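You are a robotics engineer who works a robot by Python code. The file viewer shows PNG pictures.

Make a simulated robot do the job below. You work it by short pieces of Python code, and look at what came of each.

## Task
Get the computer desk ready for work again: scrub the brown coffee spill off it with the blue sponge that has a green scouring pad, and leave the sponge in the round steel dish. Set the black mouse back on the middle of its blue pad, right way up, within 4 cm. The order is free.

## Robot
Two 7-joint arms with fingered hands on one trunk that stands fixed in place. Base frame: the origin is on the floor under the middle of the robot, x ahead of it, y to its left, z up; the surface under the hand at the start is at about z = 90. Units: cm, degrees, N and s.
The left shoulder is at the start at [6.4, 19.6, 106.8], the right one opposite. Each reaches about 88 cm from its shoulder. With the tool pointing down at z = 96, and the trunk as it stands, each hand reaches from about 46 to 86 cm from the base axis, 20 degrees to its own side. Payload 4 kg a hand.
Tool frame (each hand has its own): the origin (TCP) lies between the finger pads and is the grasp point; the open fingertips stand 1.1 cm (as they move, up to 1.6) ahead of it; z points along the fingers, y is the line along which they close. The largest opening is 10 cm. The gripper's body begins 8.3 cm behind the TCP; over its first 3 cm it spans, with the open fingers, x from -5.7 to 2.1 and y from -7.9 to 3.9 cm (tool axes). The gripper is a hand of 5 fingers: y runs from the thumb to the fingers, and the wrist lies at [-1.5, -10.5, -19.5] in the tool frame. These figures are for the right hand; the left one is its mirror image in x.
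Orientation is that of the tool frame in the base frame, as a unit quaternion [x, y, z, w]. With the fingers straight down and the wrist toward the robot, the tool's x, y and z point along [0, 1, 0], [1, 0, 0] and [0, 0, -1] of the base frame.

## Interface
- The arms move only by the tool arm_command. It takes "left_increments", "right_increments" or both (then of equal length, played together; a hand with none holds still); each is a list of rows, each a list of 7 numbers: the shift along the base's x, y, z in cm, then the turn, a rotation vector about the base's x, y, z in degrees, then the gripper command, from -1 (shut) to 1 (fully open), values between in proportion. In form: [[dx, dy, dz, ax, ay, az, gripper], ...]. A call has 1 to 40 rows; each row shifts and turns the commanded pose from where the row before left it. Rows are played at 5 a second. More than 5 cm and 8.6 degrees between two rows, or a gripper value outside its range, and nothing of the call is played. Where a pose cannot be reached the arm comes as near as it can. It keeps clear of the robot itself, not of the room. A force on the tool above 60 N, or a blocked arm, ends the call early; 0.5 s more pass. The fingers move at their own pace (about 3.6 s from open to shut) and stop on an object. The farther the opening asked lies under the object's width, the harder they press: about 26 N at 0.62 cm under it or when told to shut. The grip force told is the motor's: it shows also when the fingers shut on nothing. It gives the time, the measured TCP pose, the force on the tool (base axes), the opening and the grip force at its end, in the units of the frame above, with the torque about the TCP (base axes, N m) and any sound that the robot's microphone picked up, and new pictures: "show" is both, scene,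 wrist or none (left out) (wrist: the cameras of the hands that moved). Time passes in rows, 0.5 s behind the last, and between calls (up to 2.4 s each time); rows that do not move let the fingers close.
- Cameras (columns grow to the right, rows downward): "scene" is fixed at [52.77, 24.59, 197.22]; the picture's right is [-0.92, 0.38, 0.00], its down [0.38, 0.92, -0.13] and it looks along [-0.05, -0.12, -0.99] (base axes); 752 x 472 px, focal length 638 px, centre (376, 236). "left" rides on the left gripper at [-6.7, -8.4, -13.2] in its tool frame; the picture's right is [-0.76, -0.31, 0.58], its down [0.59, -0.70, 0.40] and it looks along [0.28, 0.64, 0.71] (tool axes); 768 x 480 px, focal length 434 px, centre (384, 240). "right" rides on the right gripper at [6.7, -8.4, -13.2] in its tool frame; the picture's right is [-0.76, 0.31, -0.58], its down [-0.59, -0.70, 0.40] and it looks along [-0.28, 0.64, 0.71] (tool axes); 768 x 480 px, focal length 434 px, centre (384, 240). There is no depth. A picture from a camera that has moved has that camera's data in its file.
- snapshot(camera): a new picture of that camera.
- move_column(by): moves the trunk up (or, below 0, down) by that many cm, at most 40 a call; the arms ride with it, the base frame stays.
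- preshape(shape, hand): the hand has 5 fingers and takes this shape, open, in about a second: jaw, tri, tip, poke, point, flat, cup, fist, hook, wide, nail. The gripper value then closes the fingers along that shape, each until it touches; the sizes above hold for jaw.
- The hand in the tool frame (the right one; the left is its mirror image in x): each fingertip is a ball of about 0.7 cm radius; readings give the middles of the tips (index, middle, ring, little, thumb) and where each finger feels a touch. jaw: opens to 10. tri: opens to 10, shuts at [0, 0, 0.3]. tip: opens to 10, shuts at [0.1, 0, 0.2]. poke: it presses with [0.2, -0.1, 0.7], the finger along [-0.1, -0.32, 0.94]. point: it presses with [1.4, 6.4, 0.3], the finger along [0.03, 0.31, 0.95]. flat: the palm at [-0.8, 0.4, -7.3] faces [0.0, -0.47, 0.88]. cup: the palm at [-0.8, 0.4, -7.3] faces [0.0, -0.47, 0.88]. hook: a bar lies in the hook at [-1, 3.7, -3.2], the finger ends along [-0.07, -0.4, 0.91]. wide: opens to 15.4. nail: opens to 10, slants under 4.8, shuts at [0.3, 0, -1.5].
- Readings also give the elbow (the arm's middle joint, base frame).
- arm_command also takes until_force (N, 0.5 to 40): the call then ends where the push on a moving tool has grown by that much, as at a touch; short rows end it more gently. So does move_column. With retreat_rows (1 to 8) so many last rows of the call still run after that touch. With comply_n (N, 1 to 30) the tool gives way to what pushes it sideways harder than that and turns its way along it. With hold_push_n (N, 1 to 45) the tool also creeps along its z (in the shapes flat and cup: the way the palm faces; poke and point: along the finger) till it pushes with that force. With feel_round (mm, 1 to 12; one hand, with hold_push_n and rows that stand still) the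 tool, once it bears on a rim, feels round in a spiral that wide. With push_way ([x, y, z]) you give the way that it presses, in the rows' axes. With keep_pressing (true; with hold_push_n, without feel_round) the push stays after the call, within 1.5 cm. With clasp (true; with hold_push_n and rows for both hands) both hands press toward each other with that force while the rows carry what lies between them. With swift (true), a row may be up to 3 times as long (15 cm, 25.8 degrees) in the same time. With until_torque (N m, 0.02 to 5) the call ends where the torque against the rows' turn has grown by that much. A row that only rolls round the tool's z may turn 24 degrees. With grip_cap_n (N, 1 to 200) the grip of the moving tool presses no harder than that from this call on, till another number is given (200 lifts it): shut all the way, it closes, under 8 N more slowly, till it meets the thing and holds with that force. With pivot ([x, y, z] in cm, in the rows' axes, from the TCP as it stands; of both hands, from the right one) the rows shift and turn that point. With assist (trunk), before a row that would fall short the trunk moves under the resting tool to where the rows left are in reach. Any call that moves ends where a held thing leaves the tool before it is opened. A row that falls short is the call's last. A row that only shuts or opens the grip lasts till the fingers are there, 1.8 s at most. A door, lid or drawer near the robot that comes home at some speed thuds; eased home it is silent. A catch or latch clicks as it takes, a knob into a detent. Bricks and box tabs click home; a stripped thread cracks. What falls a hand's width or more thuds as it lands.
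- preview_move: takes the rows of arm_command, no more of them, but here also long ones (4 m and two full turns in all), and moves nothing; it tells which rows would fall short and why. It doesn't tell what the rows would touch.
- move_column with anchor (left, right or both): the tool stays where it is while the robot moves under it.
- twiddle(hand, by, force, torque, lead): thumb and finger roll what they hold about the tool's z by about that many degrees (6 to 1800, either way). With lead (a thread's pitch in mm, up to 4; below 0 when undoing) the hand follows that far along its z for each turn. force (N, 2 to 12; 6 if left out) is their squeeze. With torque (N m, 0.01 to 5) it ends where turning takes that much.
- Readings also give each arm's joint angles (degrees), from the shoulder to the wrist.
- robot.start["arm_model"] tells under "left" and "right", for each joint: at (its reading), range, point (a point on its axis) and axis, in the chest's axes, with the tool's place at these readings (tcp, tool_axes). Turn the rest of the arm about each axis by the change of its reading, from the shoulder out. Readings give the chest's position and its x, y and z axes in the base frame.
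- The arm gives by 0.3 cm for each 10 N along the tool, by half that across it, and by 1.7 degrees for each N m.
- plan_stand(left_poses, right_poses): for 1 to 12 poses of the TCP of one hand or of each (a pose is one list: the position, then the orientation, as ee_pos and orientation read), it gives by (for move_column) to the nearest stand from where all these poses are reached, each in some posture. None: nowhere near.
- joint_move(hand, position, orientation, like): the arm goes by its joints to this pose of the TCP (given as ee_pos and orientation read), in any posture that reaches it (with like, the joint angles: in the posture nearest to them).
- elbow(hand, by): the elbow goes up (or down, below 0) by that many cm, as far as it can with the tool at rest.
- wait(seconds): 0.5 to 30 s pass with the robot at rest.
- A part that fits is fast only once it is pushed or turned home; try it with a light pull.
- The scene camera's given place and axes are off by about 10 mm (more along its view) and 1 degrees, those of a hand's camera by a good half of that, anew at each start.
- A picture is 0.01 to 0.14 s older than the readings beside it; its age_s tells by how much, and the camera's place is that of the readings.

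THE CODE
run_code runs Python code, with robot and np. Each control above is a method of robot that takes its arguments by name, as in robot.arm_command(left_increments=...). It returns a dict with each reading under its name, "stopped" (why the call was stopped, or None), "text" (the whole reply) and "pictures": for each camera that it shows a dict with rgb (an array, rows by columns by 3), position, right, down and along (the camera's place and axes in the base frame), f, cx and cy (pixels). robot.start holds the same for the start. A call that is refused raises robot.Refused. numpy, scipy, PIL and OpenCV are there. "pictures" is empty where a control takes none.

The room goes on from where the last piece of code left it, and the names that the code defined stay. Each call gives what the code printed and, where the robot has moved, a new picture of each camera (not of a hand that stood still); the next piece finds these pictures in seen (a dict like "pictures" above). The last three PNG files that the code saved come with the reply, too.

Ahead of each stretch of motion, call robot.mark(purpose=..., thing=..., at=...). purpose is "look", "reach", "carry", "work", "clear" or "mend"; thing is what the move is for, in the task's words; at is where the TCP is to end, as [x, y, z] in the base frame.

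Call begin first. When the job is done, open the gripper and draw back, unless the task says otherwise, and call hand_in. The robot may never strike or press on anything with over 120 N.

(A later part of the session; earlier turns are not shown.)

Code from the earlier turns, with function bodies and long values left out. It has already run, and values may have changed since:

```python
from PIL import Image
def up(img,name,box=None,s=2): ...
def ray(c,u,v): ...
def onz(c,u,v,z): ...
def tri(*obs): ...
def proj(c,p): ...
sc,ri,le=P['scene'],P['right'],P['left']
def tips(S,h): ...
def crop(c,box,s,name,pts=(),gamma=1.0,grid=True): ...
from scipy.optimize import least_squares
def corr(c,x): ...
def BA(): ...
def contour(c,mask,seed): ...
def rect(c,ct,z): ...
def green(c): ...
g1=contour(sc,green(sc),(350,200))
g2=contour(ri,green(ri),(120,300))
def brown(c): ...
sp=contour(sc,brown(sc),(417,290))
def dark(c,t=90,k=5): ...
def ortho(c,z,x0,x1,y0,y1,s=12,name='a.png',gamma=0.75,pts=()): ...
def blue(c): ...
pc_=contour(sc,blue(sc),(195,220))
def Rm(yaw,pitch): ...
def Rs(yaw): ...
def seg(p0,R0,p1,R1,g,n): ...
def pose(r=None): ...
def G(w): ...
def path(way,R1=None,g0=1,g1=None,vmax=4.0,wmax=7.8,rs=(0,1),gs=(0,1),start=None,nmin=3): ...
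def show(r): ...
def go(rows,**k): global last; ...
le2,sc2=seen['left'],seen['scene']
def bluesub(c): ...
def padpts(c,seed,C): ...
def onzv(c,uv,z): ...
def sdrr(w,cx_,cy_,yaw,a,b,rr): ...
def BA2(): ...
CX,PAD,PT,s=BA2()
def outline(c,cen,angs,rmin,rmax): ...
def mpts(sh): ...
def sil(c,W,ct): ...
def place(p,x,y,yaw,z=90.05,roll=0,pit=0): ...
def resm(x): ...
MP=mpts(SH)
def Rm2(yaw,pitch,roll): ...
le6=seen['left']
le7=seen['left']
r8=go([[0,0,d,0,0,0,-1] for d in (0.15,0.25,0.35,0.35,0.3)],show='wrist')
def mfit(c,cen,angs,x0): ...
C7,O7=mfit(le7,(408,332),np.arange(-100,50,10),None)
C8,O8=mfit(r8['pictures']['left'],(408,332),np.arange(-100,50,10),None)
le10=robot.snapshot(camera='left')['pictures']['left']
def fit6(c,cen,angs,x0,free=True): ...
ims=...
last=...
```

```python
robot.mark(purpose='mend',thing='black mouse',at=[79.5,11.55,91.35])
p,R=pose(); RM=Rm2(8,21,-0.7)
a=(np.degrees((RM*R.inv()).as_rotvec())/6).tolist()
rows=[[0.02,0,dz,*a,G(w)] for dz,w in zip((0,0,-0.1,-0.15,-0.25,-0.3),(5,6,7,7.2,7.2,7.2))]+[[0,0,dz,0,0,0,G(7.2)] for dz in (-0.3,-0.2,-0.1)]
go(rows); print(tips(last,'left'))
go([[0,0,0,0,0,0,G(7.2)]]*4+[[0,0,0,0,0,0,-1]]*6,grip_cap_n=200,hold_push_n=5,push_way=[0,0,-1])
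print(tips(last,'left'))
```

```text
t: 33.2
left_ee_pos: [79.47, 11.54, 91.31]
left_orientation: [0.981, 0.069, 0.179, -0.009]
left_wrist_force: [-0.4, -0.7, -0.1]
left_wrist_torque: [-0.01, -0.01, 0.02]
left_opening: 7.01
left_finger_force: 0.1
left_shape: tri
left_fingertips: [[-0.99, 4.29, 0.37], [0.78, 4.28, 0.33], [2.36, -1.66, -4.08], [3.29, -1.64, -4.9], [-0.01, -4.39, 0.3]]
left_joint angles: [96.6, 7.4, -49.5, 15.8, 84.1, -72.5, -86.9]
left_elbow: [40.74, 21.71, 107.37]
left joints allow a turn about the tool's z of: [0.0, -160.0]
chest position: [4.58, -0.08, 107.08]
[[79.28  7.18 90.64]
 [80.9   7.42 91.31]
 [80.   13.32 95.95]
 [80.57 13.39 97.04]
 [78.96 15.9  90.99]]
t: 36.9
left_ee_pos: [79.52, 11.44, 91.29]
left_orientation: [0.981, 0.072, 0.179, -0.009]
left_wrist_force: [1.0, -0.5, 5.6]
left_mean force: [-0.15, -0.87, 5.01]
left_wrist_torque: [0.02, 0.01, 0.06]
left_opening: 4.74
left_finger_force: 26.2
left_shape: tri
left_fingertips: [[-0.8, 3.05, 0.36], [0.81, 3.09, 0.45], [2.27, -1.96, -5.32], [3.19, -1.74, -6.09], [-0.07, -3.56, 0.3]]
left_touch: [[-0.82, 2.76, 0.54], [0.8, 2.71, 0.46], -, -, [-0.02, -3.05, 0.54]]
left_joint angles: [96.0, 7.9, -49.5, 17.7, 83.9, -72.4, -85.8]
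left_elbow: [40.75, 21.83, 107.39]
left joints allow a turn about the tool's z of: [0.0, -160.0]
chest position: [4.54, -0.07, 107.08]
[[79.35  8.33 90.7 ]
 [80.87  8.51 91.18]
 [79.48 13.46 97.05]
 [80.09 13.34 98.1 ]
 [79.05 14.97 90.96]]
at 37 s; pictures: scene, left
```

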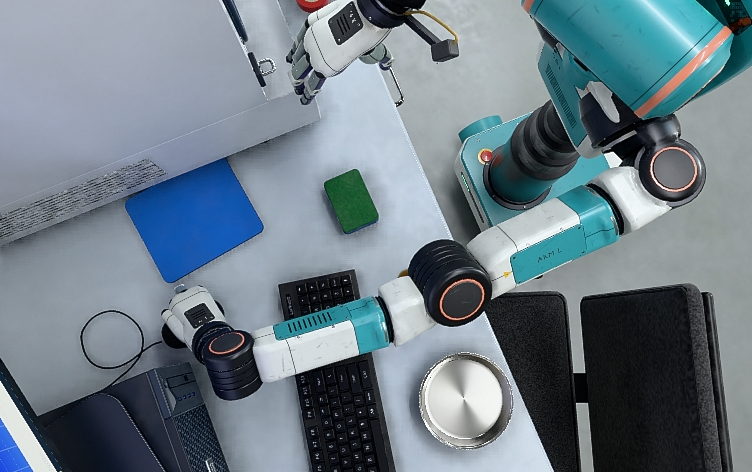

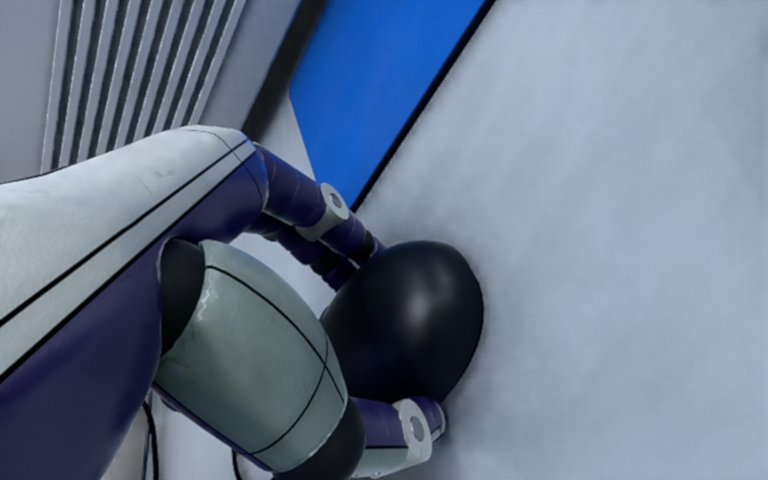

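```python
le11=seen['left']
robot.mark(purpose='carry',thing='black mouse',at=[73.5,-5.1,91.7])
r12=go([[-0.05,0,d,0,0,0,-1] for d in (0.2,0.3,0.35,0.25)],show='wrist')
def rad(c,cen=(406,332)): return np.linalg.norm(outline(c,cen,np.arange(-100,50,10),55,120)-cen,axis=1)
print(rad(r12['pictures']['left'])-rad(le11))
```

```text
t: 38.1
left_ee_pos: [79.35, 11.53, 92.11]
left_orientation: [0.981, 0.07, 0.178, -0.01]
left_wrist_force: [0.2, -0.7, -0.3]
left_wrist_torque: [-0.01, 0.06, 0.03]
left_opening: 4.6
left_finger_force: 25.9
left_shape: tri
left_fingertips: [[-0.87, 3.08, 0.4], [0.75, 3.01, 0.4], [2.31, -2.01, -5.52], [3.2, -1.75, -6.19], [-0.07, -3.56, 0.3]]
left_touch: [[-0.78, 2.71, 0.39], [0.86, 2.58, 0.45], -, -, [-0.02, -3.05, 0.54]]
left_joint angles: [95.8, 9.1, -49.5, 20.8, 83.4, -73.4, -83.6]
left_elbow: [41.07, 22.76, 107.12]
left joints allow a turn about the tool's z of: [0.0, -160.0]
chest position: [4.6, -0.04, 107.08]
[-1.2 -0.8 -1.  -0.6 -0.8 -0.2 -0.4 -0.4  5.   6.8  0.4 10.2 12.  13.2
 12.8]
at 38 s; pictures: scene, left
```

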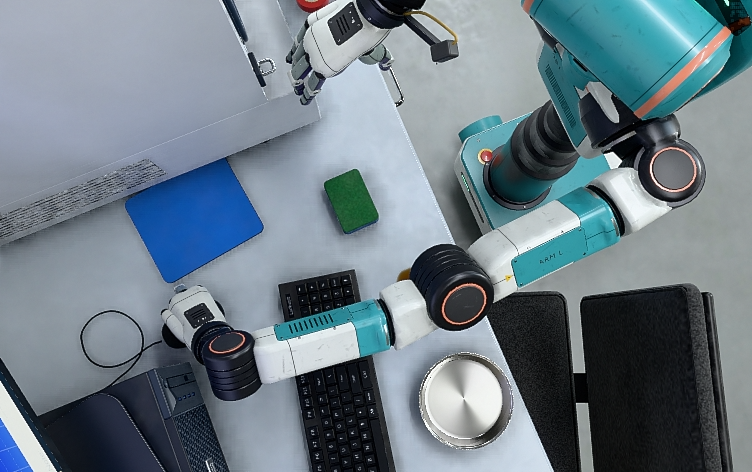

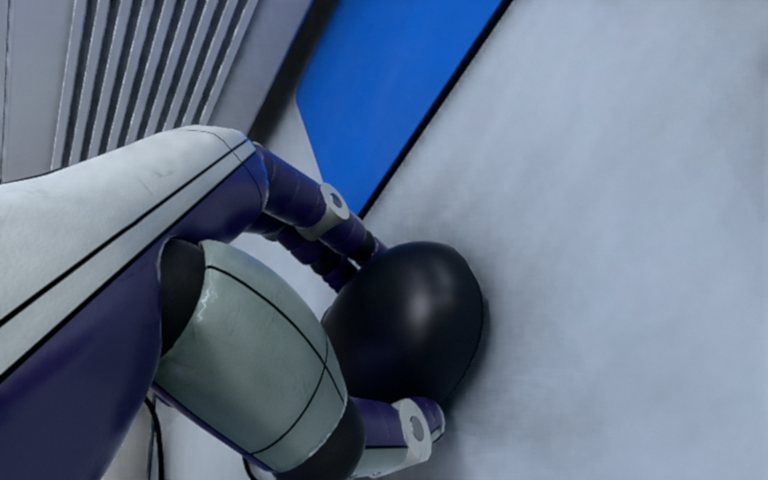

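```python
rows=path([[78.6,9.8,92.9],[74.3,-3.2,92.9],[73.5,-5.3,92.2]],None,-1,vmax=2.0)
pv=robot.preview_move(left_increments=rows)['text']; print(len(rows),pv)
if pv.startswith('every'): go(rows)
```

```text
12 every row is in reach
left fingertips at the last pose, as now bent (base frame): [[73.2, -8.4, 91.6], [74.8, -8.1, 92.2], [73.4, -3.2, 98.2], [74.0, -3.4, 99.2], [73.1, -1.8, 91.9]]
t: 41.0
left_ee_pos: [73.48, -5.3, 92.2]
left_orientation: [0.981, 0.07, 0.178, -0.01]
left_wrist_force: [-0.2, 0.0, -0.3]
left_wrist_torque: [0.02, 0.0, 0.01]
left_opening: 4.57
left_finger_force: 25.9
left_shape: tri
left_fingertips: [[-0.87, 3.08, 0.4], [0.75, 3.01, 0.4], [2.31, -2.01, -5.52], [3.2, -1.75, -6.19], [0.06, -3.49, 0.41]]
left_touch: [[-0.75, 2.74, 0.45], [0.8, 2.6, 0.56], -, -, [-0.01, -3.06, 0.57]]
left_joint angles: [88.7, 6.6, -56.1, 52.1, 74.6, -68.6, -51.4]
left_elbow: [40.46, 21.04, 102.38]
left joints allow a turn about the tool's z of: [20.0, -150.0]
chest position: [4.48, -0.01, 106.97]
at 41 s; pictures: scene, left
```

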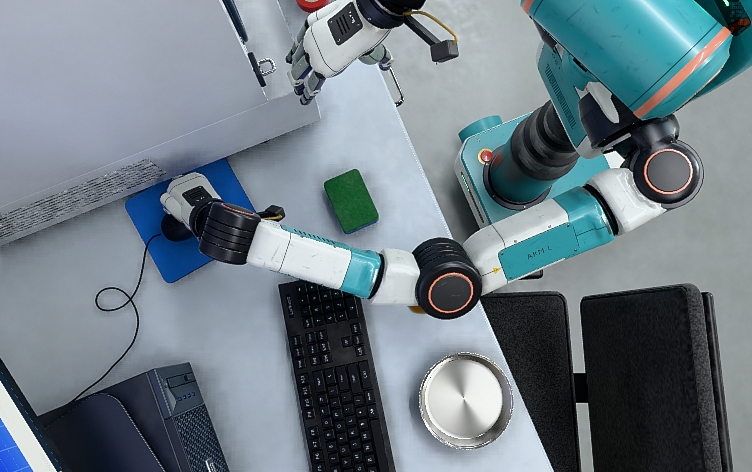

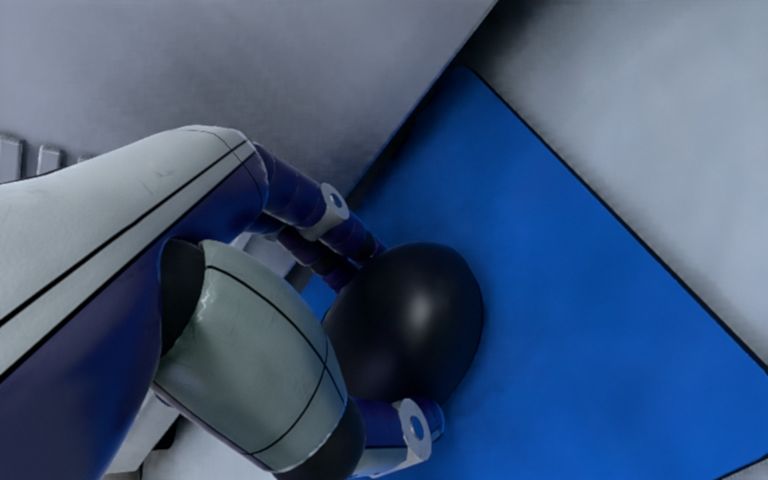

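```python
r=go([[0,0,-0.15,0,0,0,-1]]*6,until_force=2.5)
if last['left_ee_pos'][2]<91.95:
    robot.mark(purpose='clear',thing='black mouse',at=[71.5,-3.6,99.0])
    go([[0,0,0,0,0,0,G(7.3)]])
    ft=np.array(last['left_fingertips'])
    if ft[0,1]-ft[4,1]>8.2:
        go(path([[73.3,-5.1,95.0],[71.5,-3.6,99.0]],None,G(7.3),vmax=2.2))
```

```text
t: 42.4
left_ee_pos: [73.48, -5.16, 91.98]
left_orientation: [0.981, 0.07, 0.179, -0.01]
left_wrist_force: [-0.2, -1.4, -0.3]
left_wrist_torque: [0.0, 0.02, 0.01]
left_opening: 4.54
left_finger_force: 26.1
left_shape: tri
left_fingertips: [[-0.8, 3.15, 0.36], [0.75, 3.01, 0.4], [2.3, -1.89, -5.48], [3.14, -1.6, -6.25], [0.1, -3.37, 0.36]]
left_touch: [[-0.84, 2.58, 0.38], [0.86, 2.62, 0.54], -, -, [0.13, -2.91, 0.49]]
left_joint angles: [88.5, 6.6, -56.1, 52.0, 74.4, -68.4, -51.6]
left_elbow: [40.34, 20.89, 102.3]
left joints allow a turn about the tool's z of: [20.0, -150.0]
chest position: [4.46, -0.02, 106.97]
stopped in row 4 (left hand): the force on the tool changed by as much as was asked; the commanded pose now lies on the row's line, as far along as the tool got
at 42 s; pictures: scene
```

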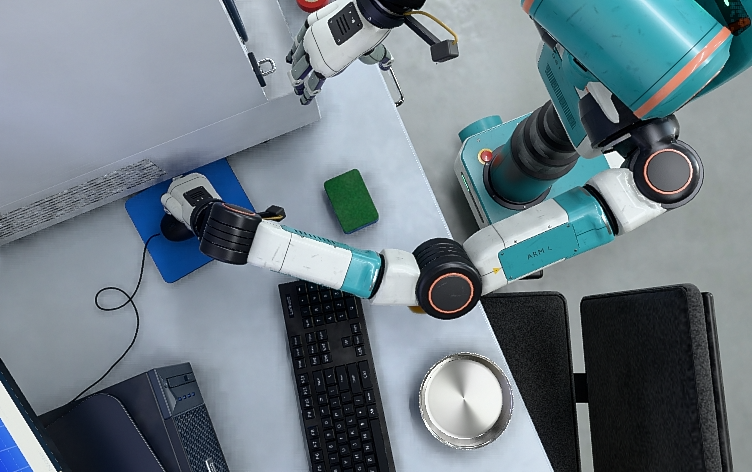

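```python
robot.mark(purpose='clear',thing='black mouse',at=[62,-0.8,102])
go([[0,0,-0.1,0,0,0,G(5.2)],[0,0,0,0,0,0,G(7.3)]])
ft=np.array(last['left_fingertips'])
if ft[0,1]-ft[4,1]>8.2:
    rows=path([[73.2,-5.1,95.5],[70.0,-3.8,99.8],[62,-0.8,102]],Rm(36,12),G(7.3),vmax=3.0,rs=(0.3,1))
    pv=robot.preview_move(left_increments=rows)['text']; print(len(rows),pv)
    if pv.startswith('every'): go(rows)
SC2=corr(sc2,CX['scene'])
crop(SC2,(440,230,752,472),4,'a.png',gamma=0.5)
```

```text
t: 44.0
left_ee_pos: [73.39, -5.19, 91.84]
left_orientation: [0.981, 0.07, 0.178, -0.01]
left_wrist_force: [0.2, 0.3, -0.2]
left_wrist_torque: [0.02, -0.01, -0.02]
left_opening: 7.3
left_finger_force: 0.0
left_shape: tri
left_fingertips: [[-0.92, 4.45, 0.28], [0.86, 4.45, 0.34], [2.37, -1.62, -4.1], [3.3, -1.71, -5.07], [0.05, -4.48, 0.19]]
left_joint angles: [88.3, 6.7, -56.1, 52.1, 74.4, -68.3, -51.6]
left_elbow: [40.56, 21.24, 102.42]
left joints allow a turn about the tool's z of: [20.0, -150.0]
chest position: [4.46, -0.02, 106.97]
8 every row is in reach
left fingertips at the last pose, as now bent (base frame): [[64.0, -4.9, 101.5], [65.4, -3.9, 101.8], [62.3, 1.4, 106.5], [62.8, 1.8, 107.6], [59.5, 2.8, 101.7]]
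t: 46.1
left_ee_pos: [62.26, -0.8, 102.1]
left_orientation: [0.946, 0.306, 0.105, -0.033]
left_wrist_force: [-1.3, -1.0, 0.0]
left_wrist_torque: [0.04, -0.03, -0.02]
left_opening: 7.38
left_finger_force: 0.0
left_shape: tri
left_fingertips: [[-0.92, 4.45, 0.28], [0.86, 4.45, 0.34], [2.37, -1.62, -4.1], [3.22, -1.64, -4.92], [-0.06, -4.36, 0.27]]
left_joint angles: [92.6, 20.5, -55.5, 89.2, 66.5, -86.6, 2.3]
left_elbow: [39.27, 29.38, 104.96]
left joints allow a turn about the tool's z of: [80.0, -50.0]
chest position: [4.47, -0.03, 106.94]
at 46 s; pictures: scene, left, a.png
```

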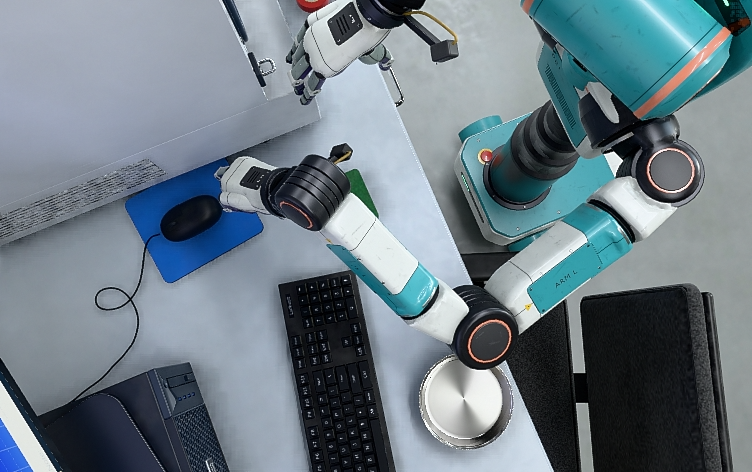

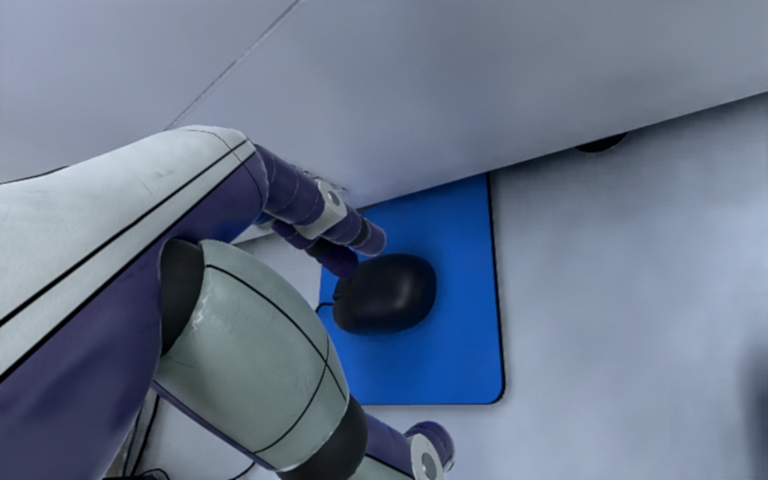

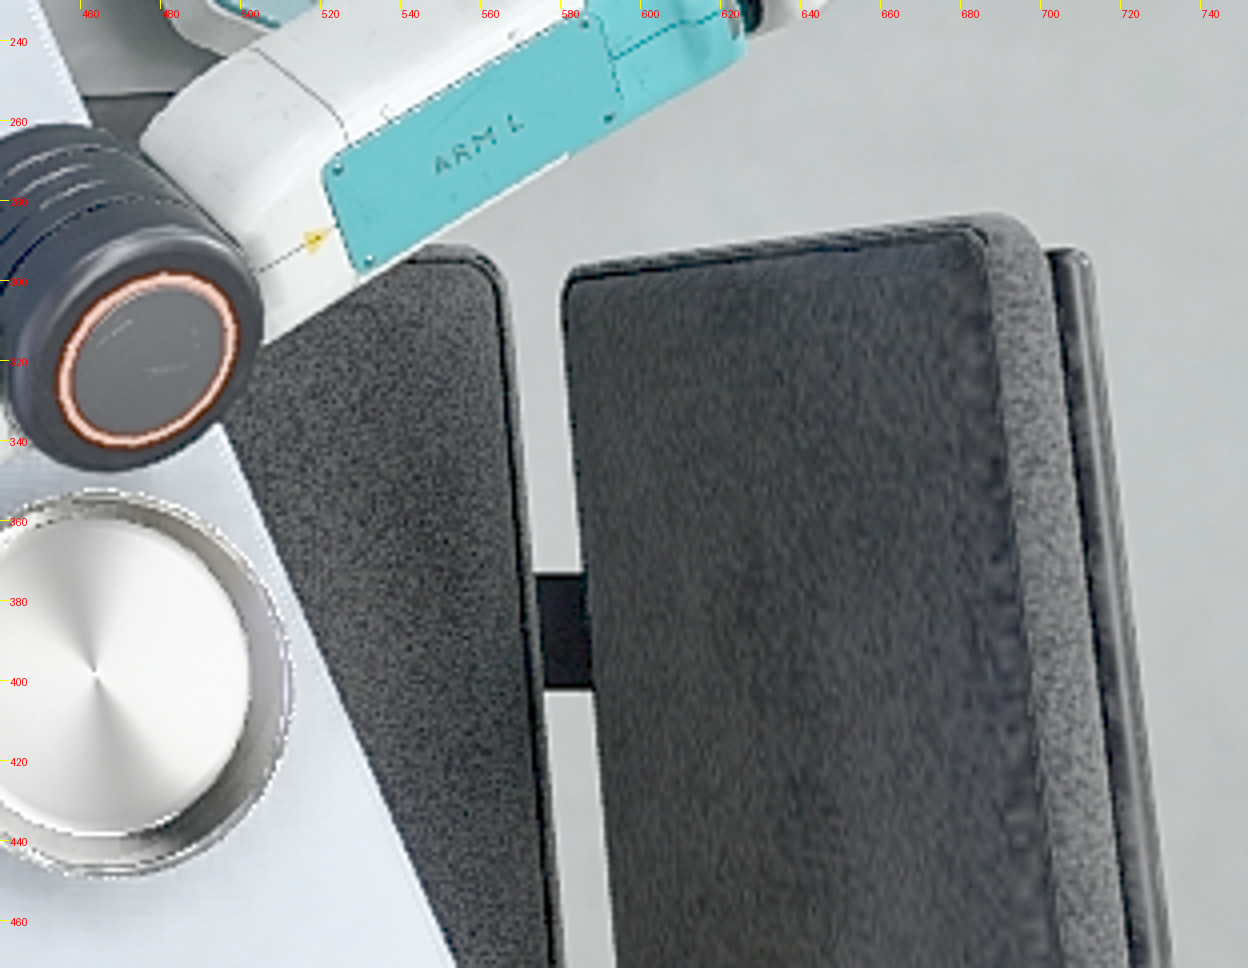

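```python
sc6=seen['scene']; SC=corr(sc,CX['scene']); RI=corr(ri,CX['right']); LE=corr(le,CX['left'])
mm=contour(sc6,dark(sc6,75,3),(180,222)); print('mouse',rect(SC,mm,91.3),'pad',rect(SC,pc_,90.36))
for z in (92.8,93,93.2): print('sponge',z,rect(SC,g1,z),rect(RI,g2,z))
SP=np.array([onz(SC,u,v,90.1) for u,v in sp]); print('spill',SP.min(0),SP.max(0))
print('kbd',PT['kNR'],onz(SC,374,365,91.3),'edge',onz(SC,462.5,260,90.05))
dc=onz(SC,405+529/9,340+525/9,90.3); print('dish floor centre',dc,'floor r',np.linalg.norm(onz(SC,405+876/9,340+530/9,90.3)-dc))
rim=np.array([(127,540),(979,560),(545,108),(560,990)])/9+(405,340)
for z in (92,92.5,93,93.5):
    w=np.array([onz(SC,u,v,z) for u,v in rim]); print(z,w.mean(0),np.linalg.norm(w-w.mean(0),axis=1))
# chair back: its side edge lies in an upright plane
wd=onz(SC,722,472,95)-onz(SC,701.5,295,95); wd/=np.linalg.norm(wd)
for zb in (50,55,60):
    lat=onz(SC,586,296,zb)@wd; o,d=ray(SC,686,283); t=(lat-o@wd)/(d@wd); print('chair top',zb,o+t*d)
def elb(sh,tcp,R,sw):
    w=np.array(tcp)+R.apply([1.5,-10.5,-19.5]); ax=w-sh; D=np.linalg.norm(ax); ax/=D; a=(34.5**2-31.8**2+D*D)/(2*D); rr=np.sqrt(34.5**2-a*a)
    side=np.cross([0,0,1],ax); side/=np.linalg.norm(side); dn=np.cross(side,ax); dn*=-np.sign(dn[2])
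    return sh+a*ax+rr*(np.cos(np.radians(sw))*side+np.sin(np.radians(sw))*dn),round(D,1)
print([ (sw,elb(np.array([6.4,19.6,106.7]),*pose(),sw)) for sw in (25,30,35)])
for h in (0,20,30,36):
    sh=np.array([6.4 if h==0 else 2,19.6,106.8+h]); print(h,[elb(sh,t,Rs(0),35) for t in ([48.6,2.5,92.3],[40,21,92.3],[44,40,92.5])])
```

```text
mouse [74.86 -4.84 11.08  6.38  3.37] pad [74.53 -5.22 19.17 16.64  7.81]
sponge 92.8 [48.71  2.89  6.61  9.53  1.77] [48.76  2.94  6.58  9.52  1.62]
sponge 93 [48.71  2.93  6.6   9.51  1.77] [48.7   2.93  6.55  9.47  1.62]
sponge 93.2 [48.72  2.97  6.59  9.5   1.77] [48.63  2.91  6.51  9.42  1.62]
spill [40.82 16.86 90.1 ] [47.34 25.26 90.1 ]
kbd [52.6  13.72 91.22] [55.5  29.48 91.3 ] edge [35.07 19.08 90.05]
dish floor centre [43.95 40.09 90.3 ] floor r 6.3099980274774286
92 [43.84 40.34 92.  ] [7.62 7.63 7.75 7.66]
92.5 [43.88 40.26 92.5 ] [7.59 7.59 7.72 7.62]
93 [43.91 40.18 93.  ] [7.55 7.55 7.68 7.59]
93.5 [43.95 40.11 93.5 ] [7.51 7.52 7.64 7.55]
chair top 50 [ 5.5  35.95 97.72]
chair top 55 [  7.07  35.54 101.11]
chair top 60 [  8.64  35.12 104.49]
[(25, (array([ 39.32,  29.9 , 106.11]), np.float64(51.5))), (30, (array([ 39.54,  28.96, 104.57]), np.float64(51.5))), (35, (array([ 39.69,  27.9 , 103.1 ]), np.float64(51.5)))]
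0 [(array([36.56, 30.19, 93.83]), np.float64(35.7)), (array([22.13, 46.95, 92.85]), np.float64(23.8)), (array([ 9.33, 51.46, 93.89]), np.float64(35.2))]
20 [(array([ 25.38,  32.3 , 104.84]), np.float64(42.1)), (array([  7.83,  44.16, 103.29]), np.float64(31.5)), (array([  2.89,  46.1 , 104.73]), np.float64(41.1))]
30 [(array([ 22.54,  31.73, 111.87]), np.float64(46.6)), (array([  4.71,  42.41, 111.06]), np.float64(37.3)), (array([  1.75,  43.36, 111.78]), np.float64(45.7))]
36 [(array([ 21.32,  30.61, 116.42]), np.float64(50.1)), (array([  3.99,  41.05, 115.85]), np.float64(41.5)), (array([  2.  ,  41.73, 116.34]), np.float64(49.2))]
at 46 s; pictures: none, as the robot has not moved
```

```python
robot.mark(purpose='reach',thing='blue sponge with a green scouring pad',at=[48.85,2.4,92.1])
last=robot.move_column(by=37,anchor='left'); print(last['text'])
if last['stopped'] is None:
    last=robot.preshape(shape='jaw',hand='left')
    RS=Rs(1.7)
    rows=path([[52,1.9,100.3],[48.85,2.4,97.0]],RS,1,G(9.2),vmax=3.0,rs=(0,0.95))
    pv=robot.preview_move(left_increments=rows)['text']; print(len(rows),pv)
    if pv.startswith('every'): go(rows)
```

```text
t: 52.3
left_ee_pos: [62.14, -1.01, 101.97]
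left_orientation: [0.946, 0.305, 0.103, -0.033]
left_wrist_force: [0.2, 0.5, -0.1]
left_wrist_torque: [0.0, -0.02, 0.0]
left_opening: 7.38
left_finger_force: 0.1
left_shape: tri
left_fingertips: [[-0.92, 4.45, 0.28], [0.86, 4.45, 0.34], [2.37, -1.62, -4.1], [3.22, -1.64, -4.92], [-0.06, -4.36, 0.27]]
left_joint angles: [55.8, 17.5, -70.4, 68.7, 49.6, -46.8, -8.4]
left_elbow: [30.51, 27.28, 126.06]
right_ee_pos: [44.57, -7.1, 155.45]
right_orientation: [0.707, 0.707, 0.0, 0.0]
right_wrist_force: [-0.1, -0.7, 0.0]
right_wrist_torque: [-0.02, -0.02, -0.02]
right_opening: 9.99
right_finger_force: 0.1
right_shape: jaw
right_fingertips: [[0.55, 5.52, 0.08], [-1.13, 5.64, 0.35], [-2.83, 5.7, -0.03], [-4.32, 5.3, -2.11], [0.0, -5.83, 0.33]]
right_joint angles: [110.5, 29.3, -58.7, 103.0, 80.0, -115.1, 67.6]
right_elbow: [31.0, -34.06, 156.15]
trunk travel left (down, up): [-63.7, 11.0]
chest position: [0.09, -0.05, 143.95]
chest axes: [[1.0, -0.0001, -0.003], [0.0001, 1.0, 0.0001], [0.003, -0.0001, 1.0]]
10 every row is in reach
left fingertips at the last pose, as now bent (base frame): [[54.3, 1.9, 97.0], [54.3, 3.7, 96.6], [53.8, 5.3, 96.7], [53.0, 6.9, 98.6], [43.0, 2.2, 96.7]]
t: 55.6
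left_ee_pos: [48.74, 2.49, 97.07]
left_orientation: [0.694, 0.72, -0.001, 0.001]
left_wrist_force: [0.2, -0.7, -0.6]
left_wrist_torque: [-0.04, 0.02, 0.0]
left_opening: 9.33
left_finger_force: 0.1
left_shape: jaw
left_fingertips: [[-0.61, 5.34, 0.04], [1.06, 5.27, 0.26], [2.7, 5.4, 0.04], [4.34, 5.07, -2.02], [-0.07, -5.37, 0.34]]
left_joint angles: [30.3, 21.5, -59.9, 97.6, 4.1, -76.5, 62.9]
left_elbow: [19.93, 29.94, 116.23]
left joints allow a turn about the tool's z of: [210.0, -100.0]
chest position: [0.01, 0.08, 144.05]
at 56 s; pictures: scene, right, left
```

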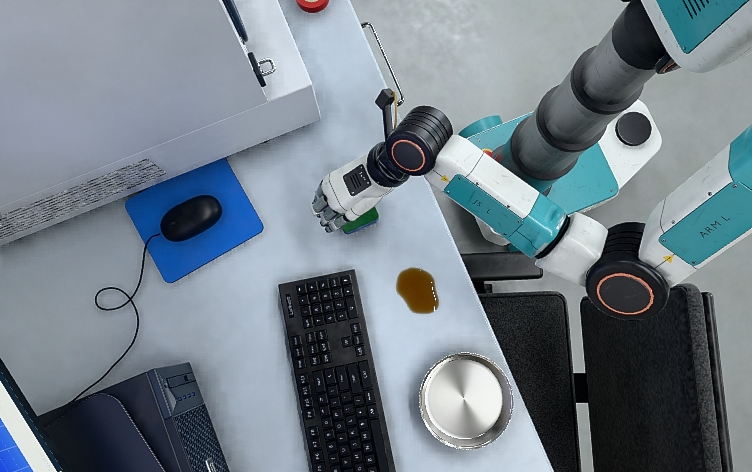

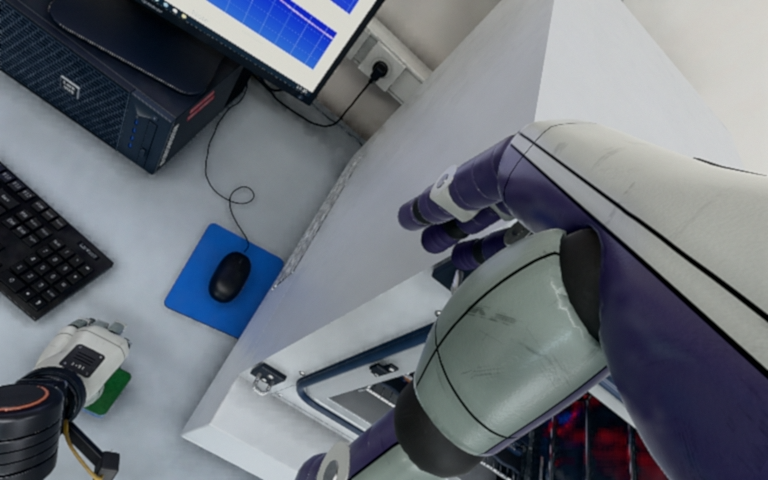

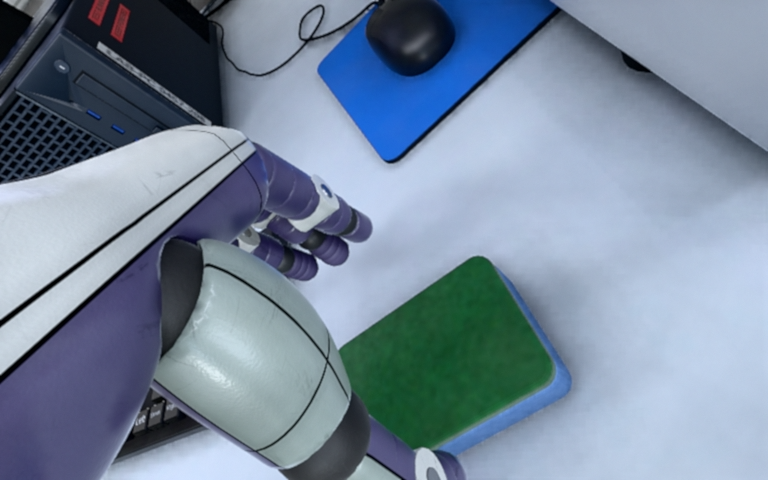

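```python
le13=seen['left']; sc_before=seen['scene']; C=corr(le13,CX['left'])
g3=contour(le13,green(le13),(470,350)); w=onzv(C,g3,93.0); print(w.min(0),w.max(0))
cx_=(w[:,0].min()+w[:,0].max())/2; cy_=w[:,1].min()+4.82; print(cx_,cy_)
if abs(cx_-48.7)<0.5 and abs(cy_-2.93)<0.6:
    last=robot.elbow(hand='left',by=9); show(last)
    go(path([[48.85,2.4,92.1]],RS,G(9.2),G(8.4),vmax=1.5),until_force=5)
    if last['stopped'] is None:
        go([[0,0,0,0,0,0,-1]]*3); print(tips(last,'left'))
```

```text
[45.11 -2.08 93.  ] [51.76  7.21 93.  ]
48.43170981368782 2.737010924038678
t: 57.0
left_ee_pos: [48.73, 2.51, 97.1]
left_orientation: [0.694, 0.72, -0.001, 0.001]
left_wrist_force: [-0.2, -1.2, 0.3]
left_wrist_torque: [0.0, 0.03, 0.0]
left_opening: 9.33
left_finger_force: 0.1
left_shape: jaw
left_fingertips: [[-0.61, 5.34, 0.04], [1.06, 5.27, 0.26], [2.7, 5.4, 0.04], [4.34, 5.07, -2.02], [-0.07, -5.37, 0.34]]
left_joint angles: [55.2, 27.1, -92.8, 97.7, 17.7, -71.8, 88.4]
left_elbow: [28.27, 32.39, 125.53]
chest position: [0.13, -0.04, 143.9]
t: 59.4
left_ee_pos: [48.82, 2.16, 92.01]
left_orientation: [0.698, 0.716, -0.003, -0.001]
left_wrist_force: [-0.1, -0.2, -0.2]
left_wrist_torque: [0.0, -0.01, 0.01]
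left_opening: 7.82
left_finger_force: 0.0
left_shape: jaw
left_fingertips: [[-0.6, 4.79, 0.3], [1.07, 4.99, 0.38], [2.67, 4.96, 0.08], [4.3, 4.84, -1.85], [0.03, -4.96, 0.33]]
left_joint angles: [51.5, 24.4, -94.5, 89.6, 13.9, -65.6, 89.5]
left_elbow: [27.35, 31.11, 123.47]
left joints allow a turn about the tool's z of: [70.0, -120.0]
chest position: [0.19, -0.07, 143.96]
t: 63.5
left_ee_pos: [48.89, 2.23, 92.2]
left_orientation: [0.698, 0.716, -0.002, -0.001]
left_wrist_force: [1.4, -0.4, 2.2]
left_mean force: [0.18, 0.16, 0.41]
left_wrist_torque: [-0.02, 0.03, -0.02]
left_opening: 0.35
left_finger_force: 26.1
left_shape: jaw
left_fingertips: [[-1.09, 0.96, 0.25], [1.37, 0.42, 0.42], [2.79, 0.47, 0.2], [4.31, 0.41, -1.23], [-0.54, -2.15, 0.29]]
left_joint angles: [51.5, 24.4, -94.4, 89.6, 13.9, -65.6, 89.4]
left_elbow: [27.39, 30.87, 123.45]
left joints allow a turn about the tool's z of: [70.0, -120.0]
chest position: [0.19, -0.06, 143.96]
[[49.88  1.16 91.95]
 [49.27  3.61 91.78]
 [49.29  5.03 91.99]
 [49.2   6.55 93.42]
 [46.75  1.64 91.92]]
at 64 s; pictures: scene, left
```

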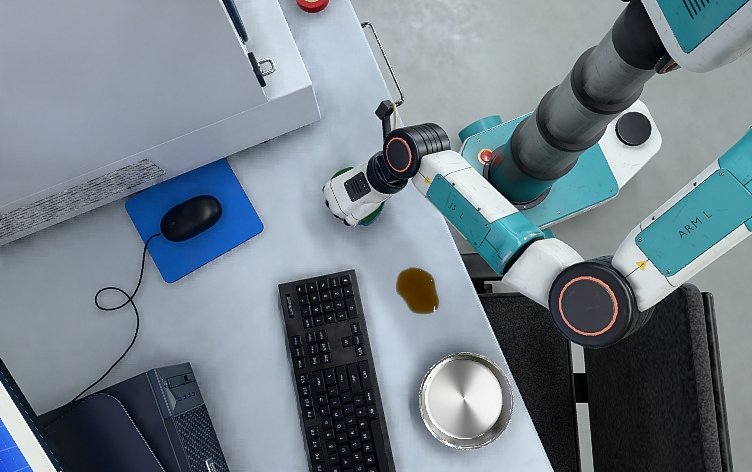

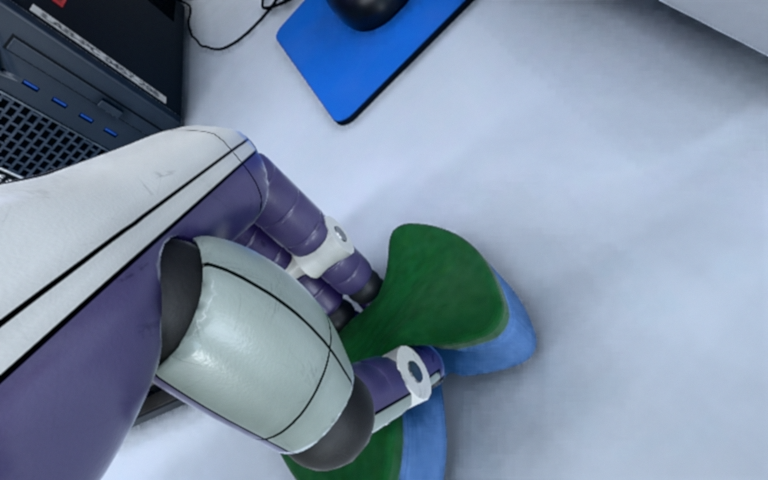

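```python
le14=seen['left']
go([[0,0,0,0,0,0,G(3.6)]]*3); print(tips(last,'left'))
rr=robot.snapshot(camera='right')['pictures']['right']
crop(rr,(0,280,220,480),5,'a.png',gamma=0.7)
```

```text
t: 65.5
left_ee_pos: [48.88, 2.24, 92.17]
left_orientation: [0.698, 0.716, -0.001, 0.001]
left_wrist_force: [0.6, -0.1, 1.8]
left_mean force: [-0.28, -0.08, 1.38]
left_wrist_torque: [0.03, -0.04, -0.02]
left_opening: 2.98
left_finger_force: 7.6
left_shape: jaw
left_fingertips: [[-0.64, 2.38, 0.3], [1.14, 2.25, 0.31], [2.74, 2.45, 0.13], [4.36, 2.4, -1.13], [-0.34, -1.37, 0.08]]
left_joint angles: [51.5, 24.4, -94.4, 89.5, 13.9, -65.6, 89.5]
left_elbow: [27.39, 30.87, 123.45]
left joints allow a turn about the tool's z of: [70.0, -120.0]
chest position: [0.18, -0.06, 143.96]
[[51.28  1.66 91.87]
 [51.1   3.44 91.86]
 [51.26  5.04 92.03]
 [51.17  6.66 93.29]
 [47.52  1.87 92.09]]
at 66 s; pictures: scene, left, a.png
```

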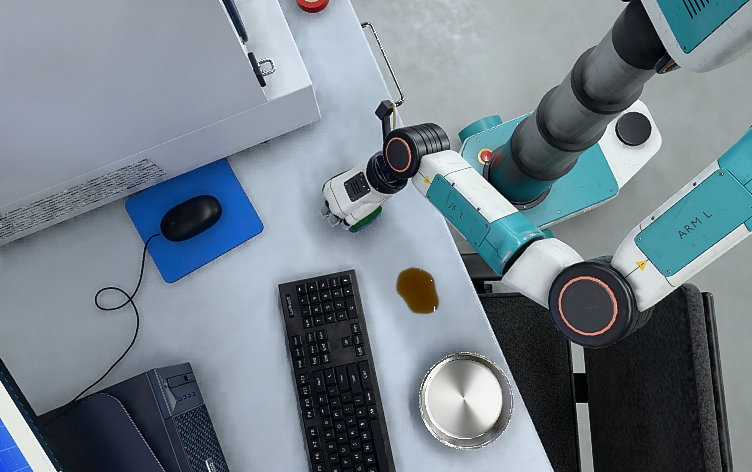

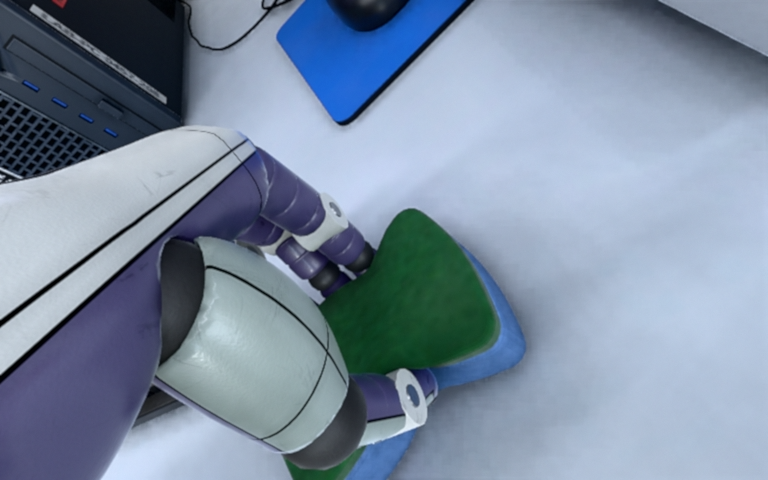

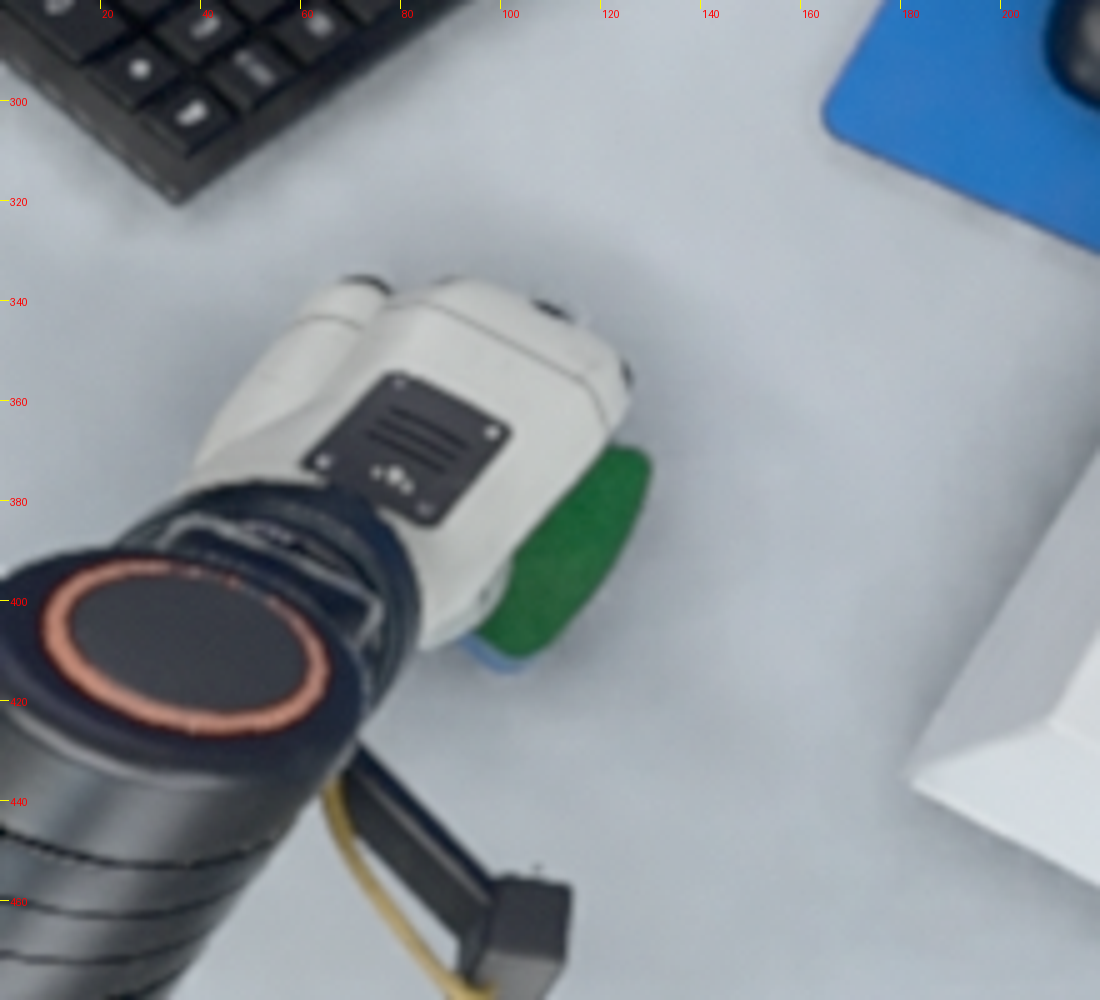

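```python
GS=G(3.6)
robot.mark(purpose='carry',thing='blue sponge with a green scouring pad',at=[43.9,12.5,92.3])
rows=path([[48.0,3.2,94.2],[45.2,8,94.8],[44.0,11.8,93.8],[43.9,12.5,92.3]],None,GS,vmax=2.2)
pv=robot.preview_move(left_increments=rows+[[-2,13,-0.7,0,0,0,GS],[4,0,0,0,0,0,GS]])['text']; print(len(rows),pv)
if pv.startswith('every'):
    go(rows)
    if last['stopped'] is None:
        robot.mark(purpose='work',thing='brown coffee spill',at=[43.9,20.4,91.6])
        go([[0,0,0,0,0,0,GS]]*6,hold_push_n=5); print(tips(last,'left'))
```

```text
9 every row is in reach
left fingertips at the last pose, as now bent (base frame): [[48.6, 25.0, 91.1], [48.3, 26.7, 91.1], [48.1, 28.4, 91.4], [47.9, 29.9, 92.6], [43.5, 25.3, 91.1]]
t: 68.3
left_ee_pos: [44.08, 12.58, 92.18]
left_orientation: [0.698, 0.716, -0.002, 0.001]
left_wrist_force: [0.3, 0.0, 2.1]
left_wrist_torque: [0.02, 0.04, 0.0]
left_opening: 3.02
left_finger_force: 0.5
left_shape: jaw
left_fingertips: [[-0.63, 2.65, 0.5], [1.25, 2.39, 0.32], [2.72, 2.2, 0.1], [4.13, 1.96, -1.09], [-0.11, -2.93, 0.58]]
left_joint angles: [49.5, 42.2, -96.6, 104.5, 9.1, -62.4, 92.0]
left_elbow: [22.63, 40.29, 125.91]
left joints allow a turn about the tool's z of: [70.0, -120.0]
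chest position: [0.1, 0.08, 143.85]
t: 69.7
left_ee_pos: [43.91, 12.62, 91.95]
left_orientation: [0.698, 0.716, -0.002, 0.001]
left_wrist_force: [0.6, -1.1, 4.5]
left_mean force: [0.32, -0.26, 3.13]
left_wrist_torque: [-0.01, 0.03, 0.0]
left_opening: 3.03
left_finger_force: 0.4
left_shape: jaw
left_fingertips: [[-0.63, 2.65, 0.5], [1.25, 2.39, 0.32], [2.72, 2.2, 0.1], [4.13, 1.96, -1.09], [-0.11, -2.93, 0.58]]
left_joint angles: [49.3, 42.0, -96.6, 104.0, 8.8, -62.2, 92.0]
left_elbow: [22.99, 40.26, 125.77]
left joints allow a turn about the tool's z of: [70.0, -120.0]
chest position: [0.11, 0.07, 143.85]
[[46.57 12.06 91.45]
 [46.27 13.93 91.62]
 [46.04 15.39 91.84]
 [45.77 16.8  93.02]
 [40.98 12.43 91.37]]
at 70 s; pictures: scene, left
```

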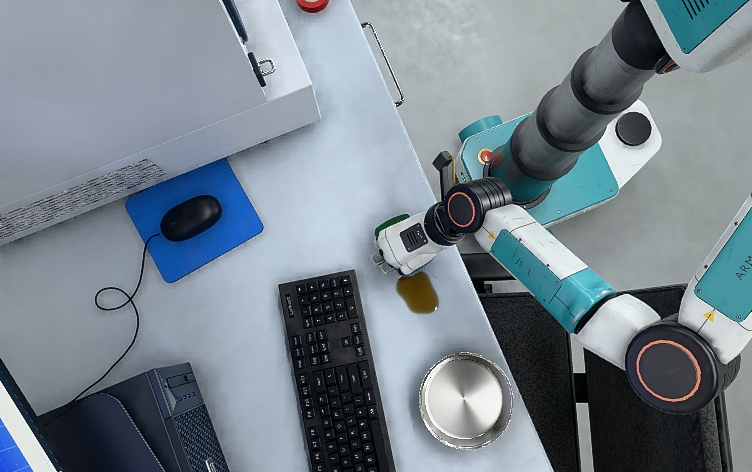

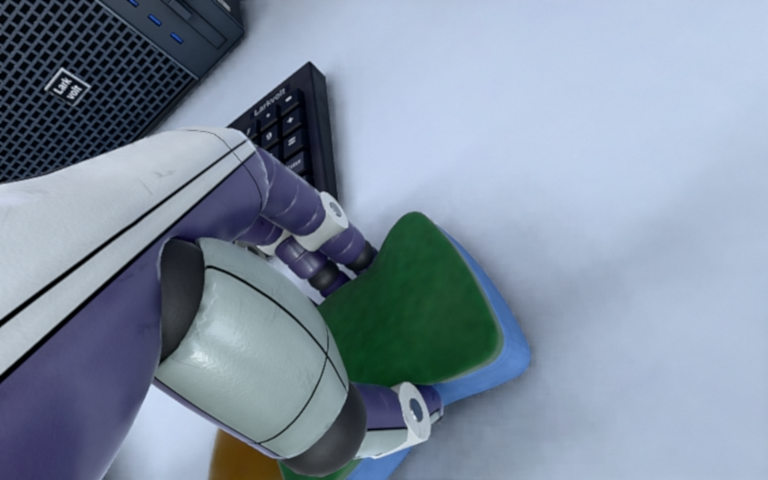

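```python
GS=G(2.7)
def loops(n,per,xc,ax,y0,y1,frac=0):
    p,_=pose(); t=np.arange(1,int((n+frac)*per)+1)*2*np.pi/per
    W=np.c_[xc-ax*np.tanh(2*np.sin(t))/np.tanh(2),(y0+y1)/2-(y1-y0)/2*np.cos(t)]
    W+=np.outer(np.clip(1-t/1.5,0,1),p[:2]-[xc,y0])
    return [[float(d[0]),float(d[1]),0,0,0,0,GS] for d in np.diff(np.vstack([p[:2],W]),axis=0)]
robot.mark(purpose='work',thing='brown coffee spill',at=[43.9,13.0,91.7])
go(loops(1,20,43.9,1.3,13,24.5),hold_push_n=6); print(tips(last,'left'))
s_=robot.snapshot(camera='scene')['pictures']['scene']; crop(s_,(350,200,490,340),7,'a.png')
```

```text
t: 74.2
left_ee_pos: [44.07, 13.2, 91.73]
left_orientation: [0.697, 0.717, 0.003, 0.001]
left_wrist_force: [3.4, 1.9, 5.8]
left_wrist_torque: [0.01, -0.04, -0.02]
left_opening: 2.52
left_finger_force: 1.4
left_shape: jaw
left_fingertips: [[-0.61, 2.62, 0.35], [1.02, 2.3, 0.41], [2.79, 2.07, 0.13], [4.13, 1.96, -1.09], [-0.04, -2.29, 0.33]]
left_joint angles: [45.3, 42.4, -91.7, 103.4, 7.5, -62.1, 88.8]
left_elbow: [21.36, 40.46, 124.48]
left joints allow a turn about the tool's z of: [70.0, -120.0]
chest position: [0.06, 0.09, 143.85]
[[46.71 12.67 91.39]
 [46.34 14.29 91.34]
 [46.06 16.05 91.62]
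 [45.91 17.38 92.84]
 [41.78 13.1  91.39]]
at 74 s; pictures: scene, left, a.png
```

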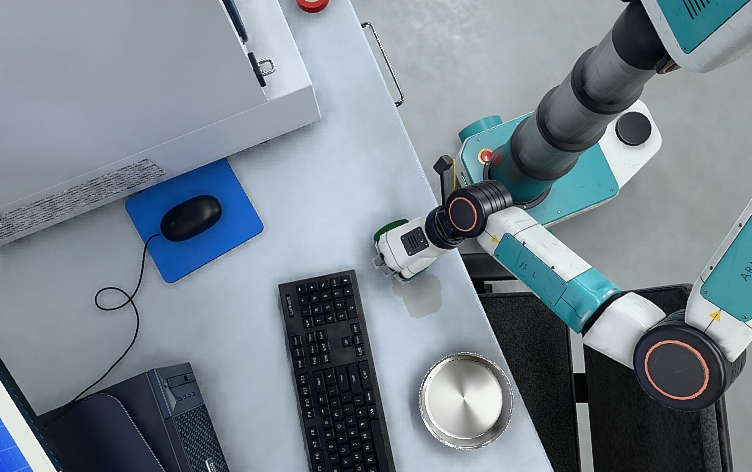

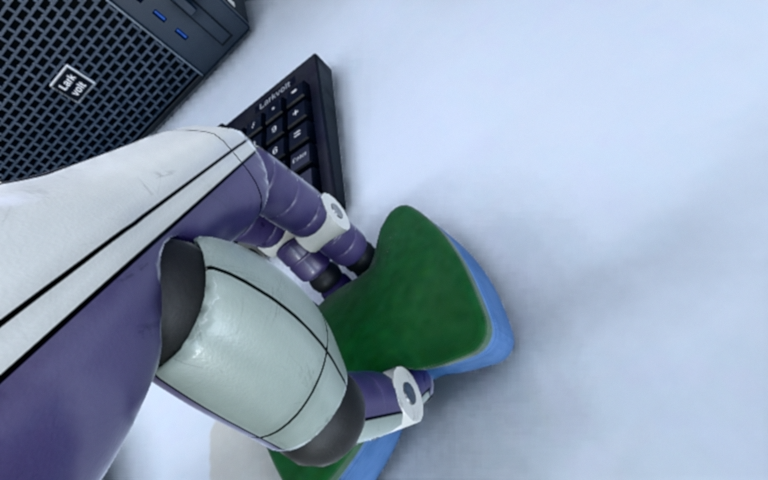

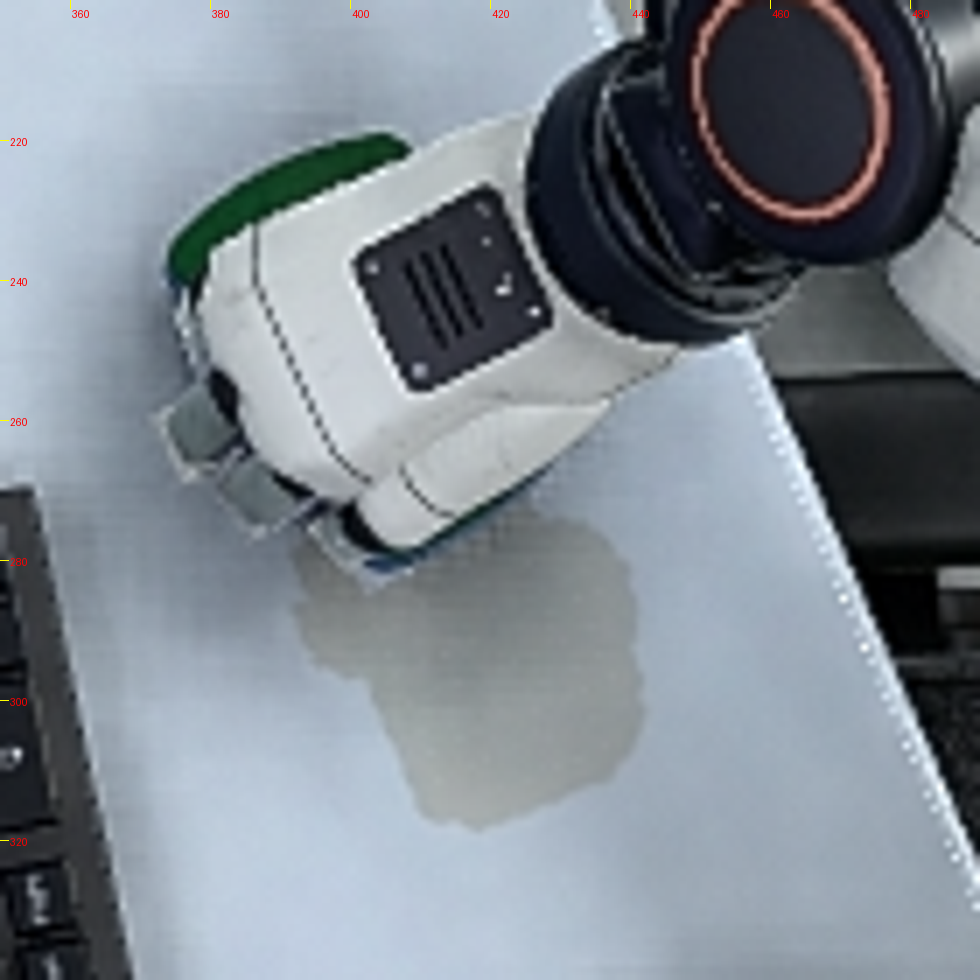

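```python
s1=s_
go(loops(2,19,43.8,1.8,13,24.6),hold_push_n=7); print(tips(last,'left'))
s_=robot.snapshot(camera='scene')['pictures']['scene']; crop(s_,(350,200,490,340),7,'a.png')
```

```text
t: 82.3
left_ee_pos: [43.96, 13.1, 91.66]
left_orientation: [0.698, 0.716, 0.003, 0.001]
left_wrist_force: [1.1, 1.1, 6.0]
left_wrist_torque: [0.05, -0.01, -0.01]
left_opening: 2.48
left_finger_force: 3.9
left_shape: jaw
left_fingertips: [[-0.63, 2.36, 0.42], [1.11, 2.19, 0.42], [2.83, 2.22, -0.01], [4.25, 1.89, -1.1], [-0.03, -1.99, 0.34]]
left_joint angles: [38.1, 42.0, -82.7, 103.7, 6.0, -63.2, 82.8]
left_elbow: [19.19, 40.5, 122.64]
left joints allow a turn about the tool's z of: [70.0, -120.0]
chest position: [0.09, 0.1, 143.85]
[[46.34 12.53 91.25]
 [46.12 14.27 91.26]
 [46.11 15.99 91.69]
 [45.73 17.39 92.78]
 [41.97 13.02 91.31]]
at 82 s; pictures: scene, left, a.png
```

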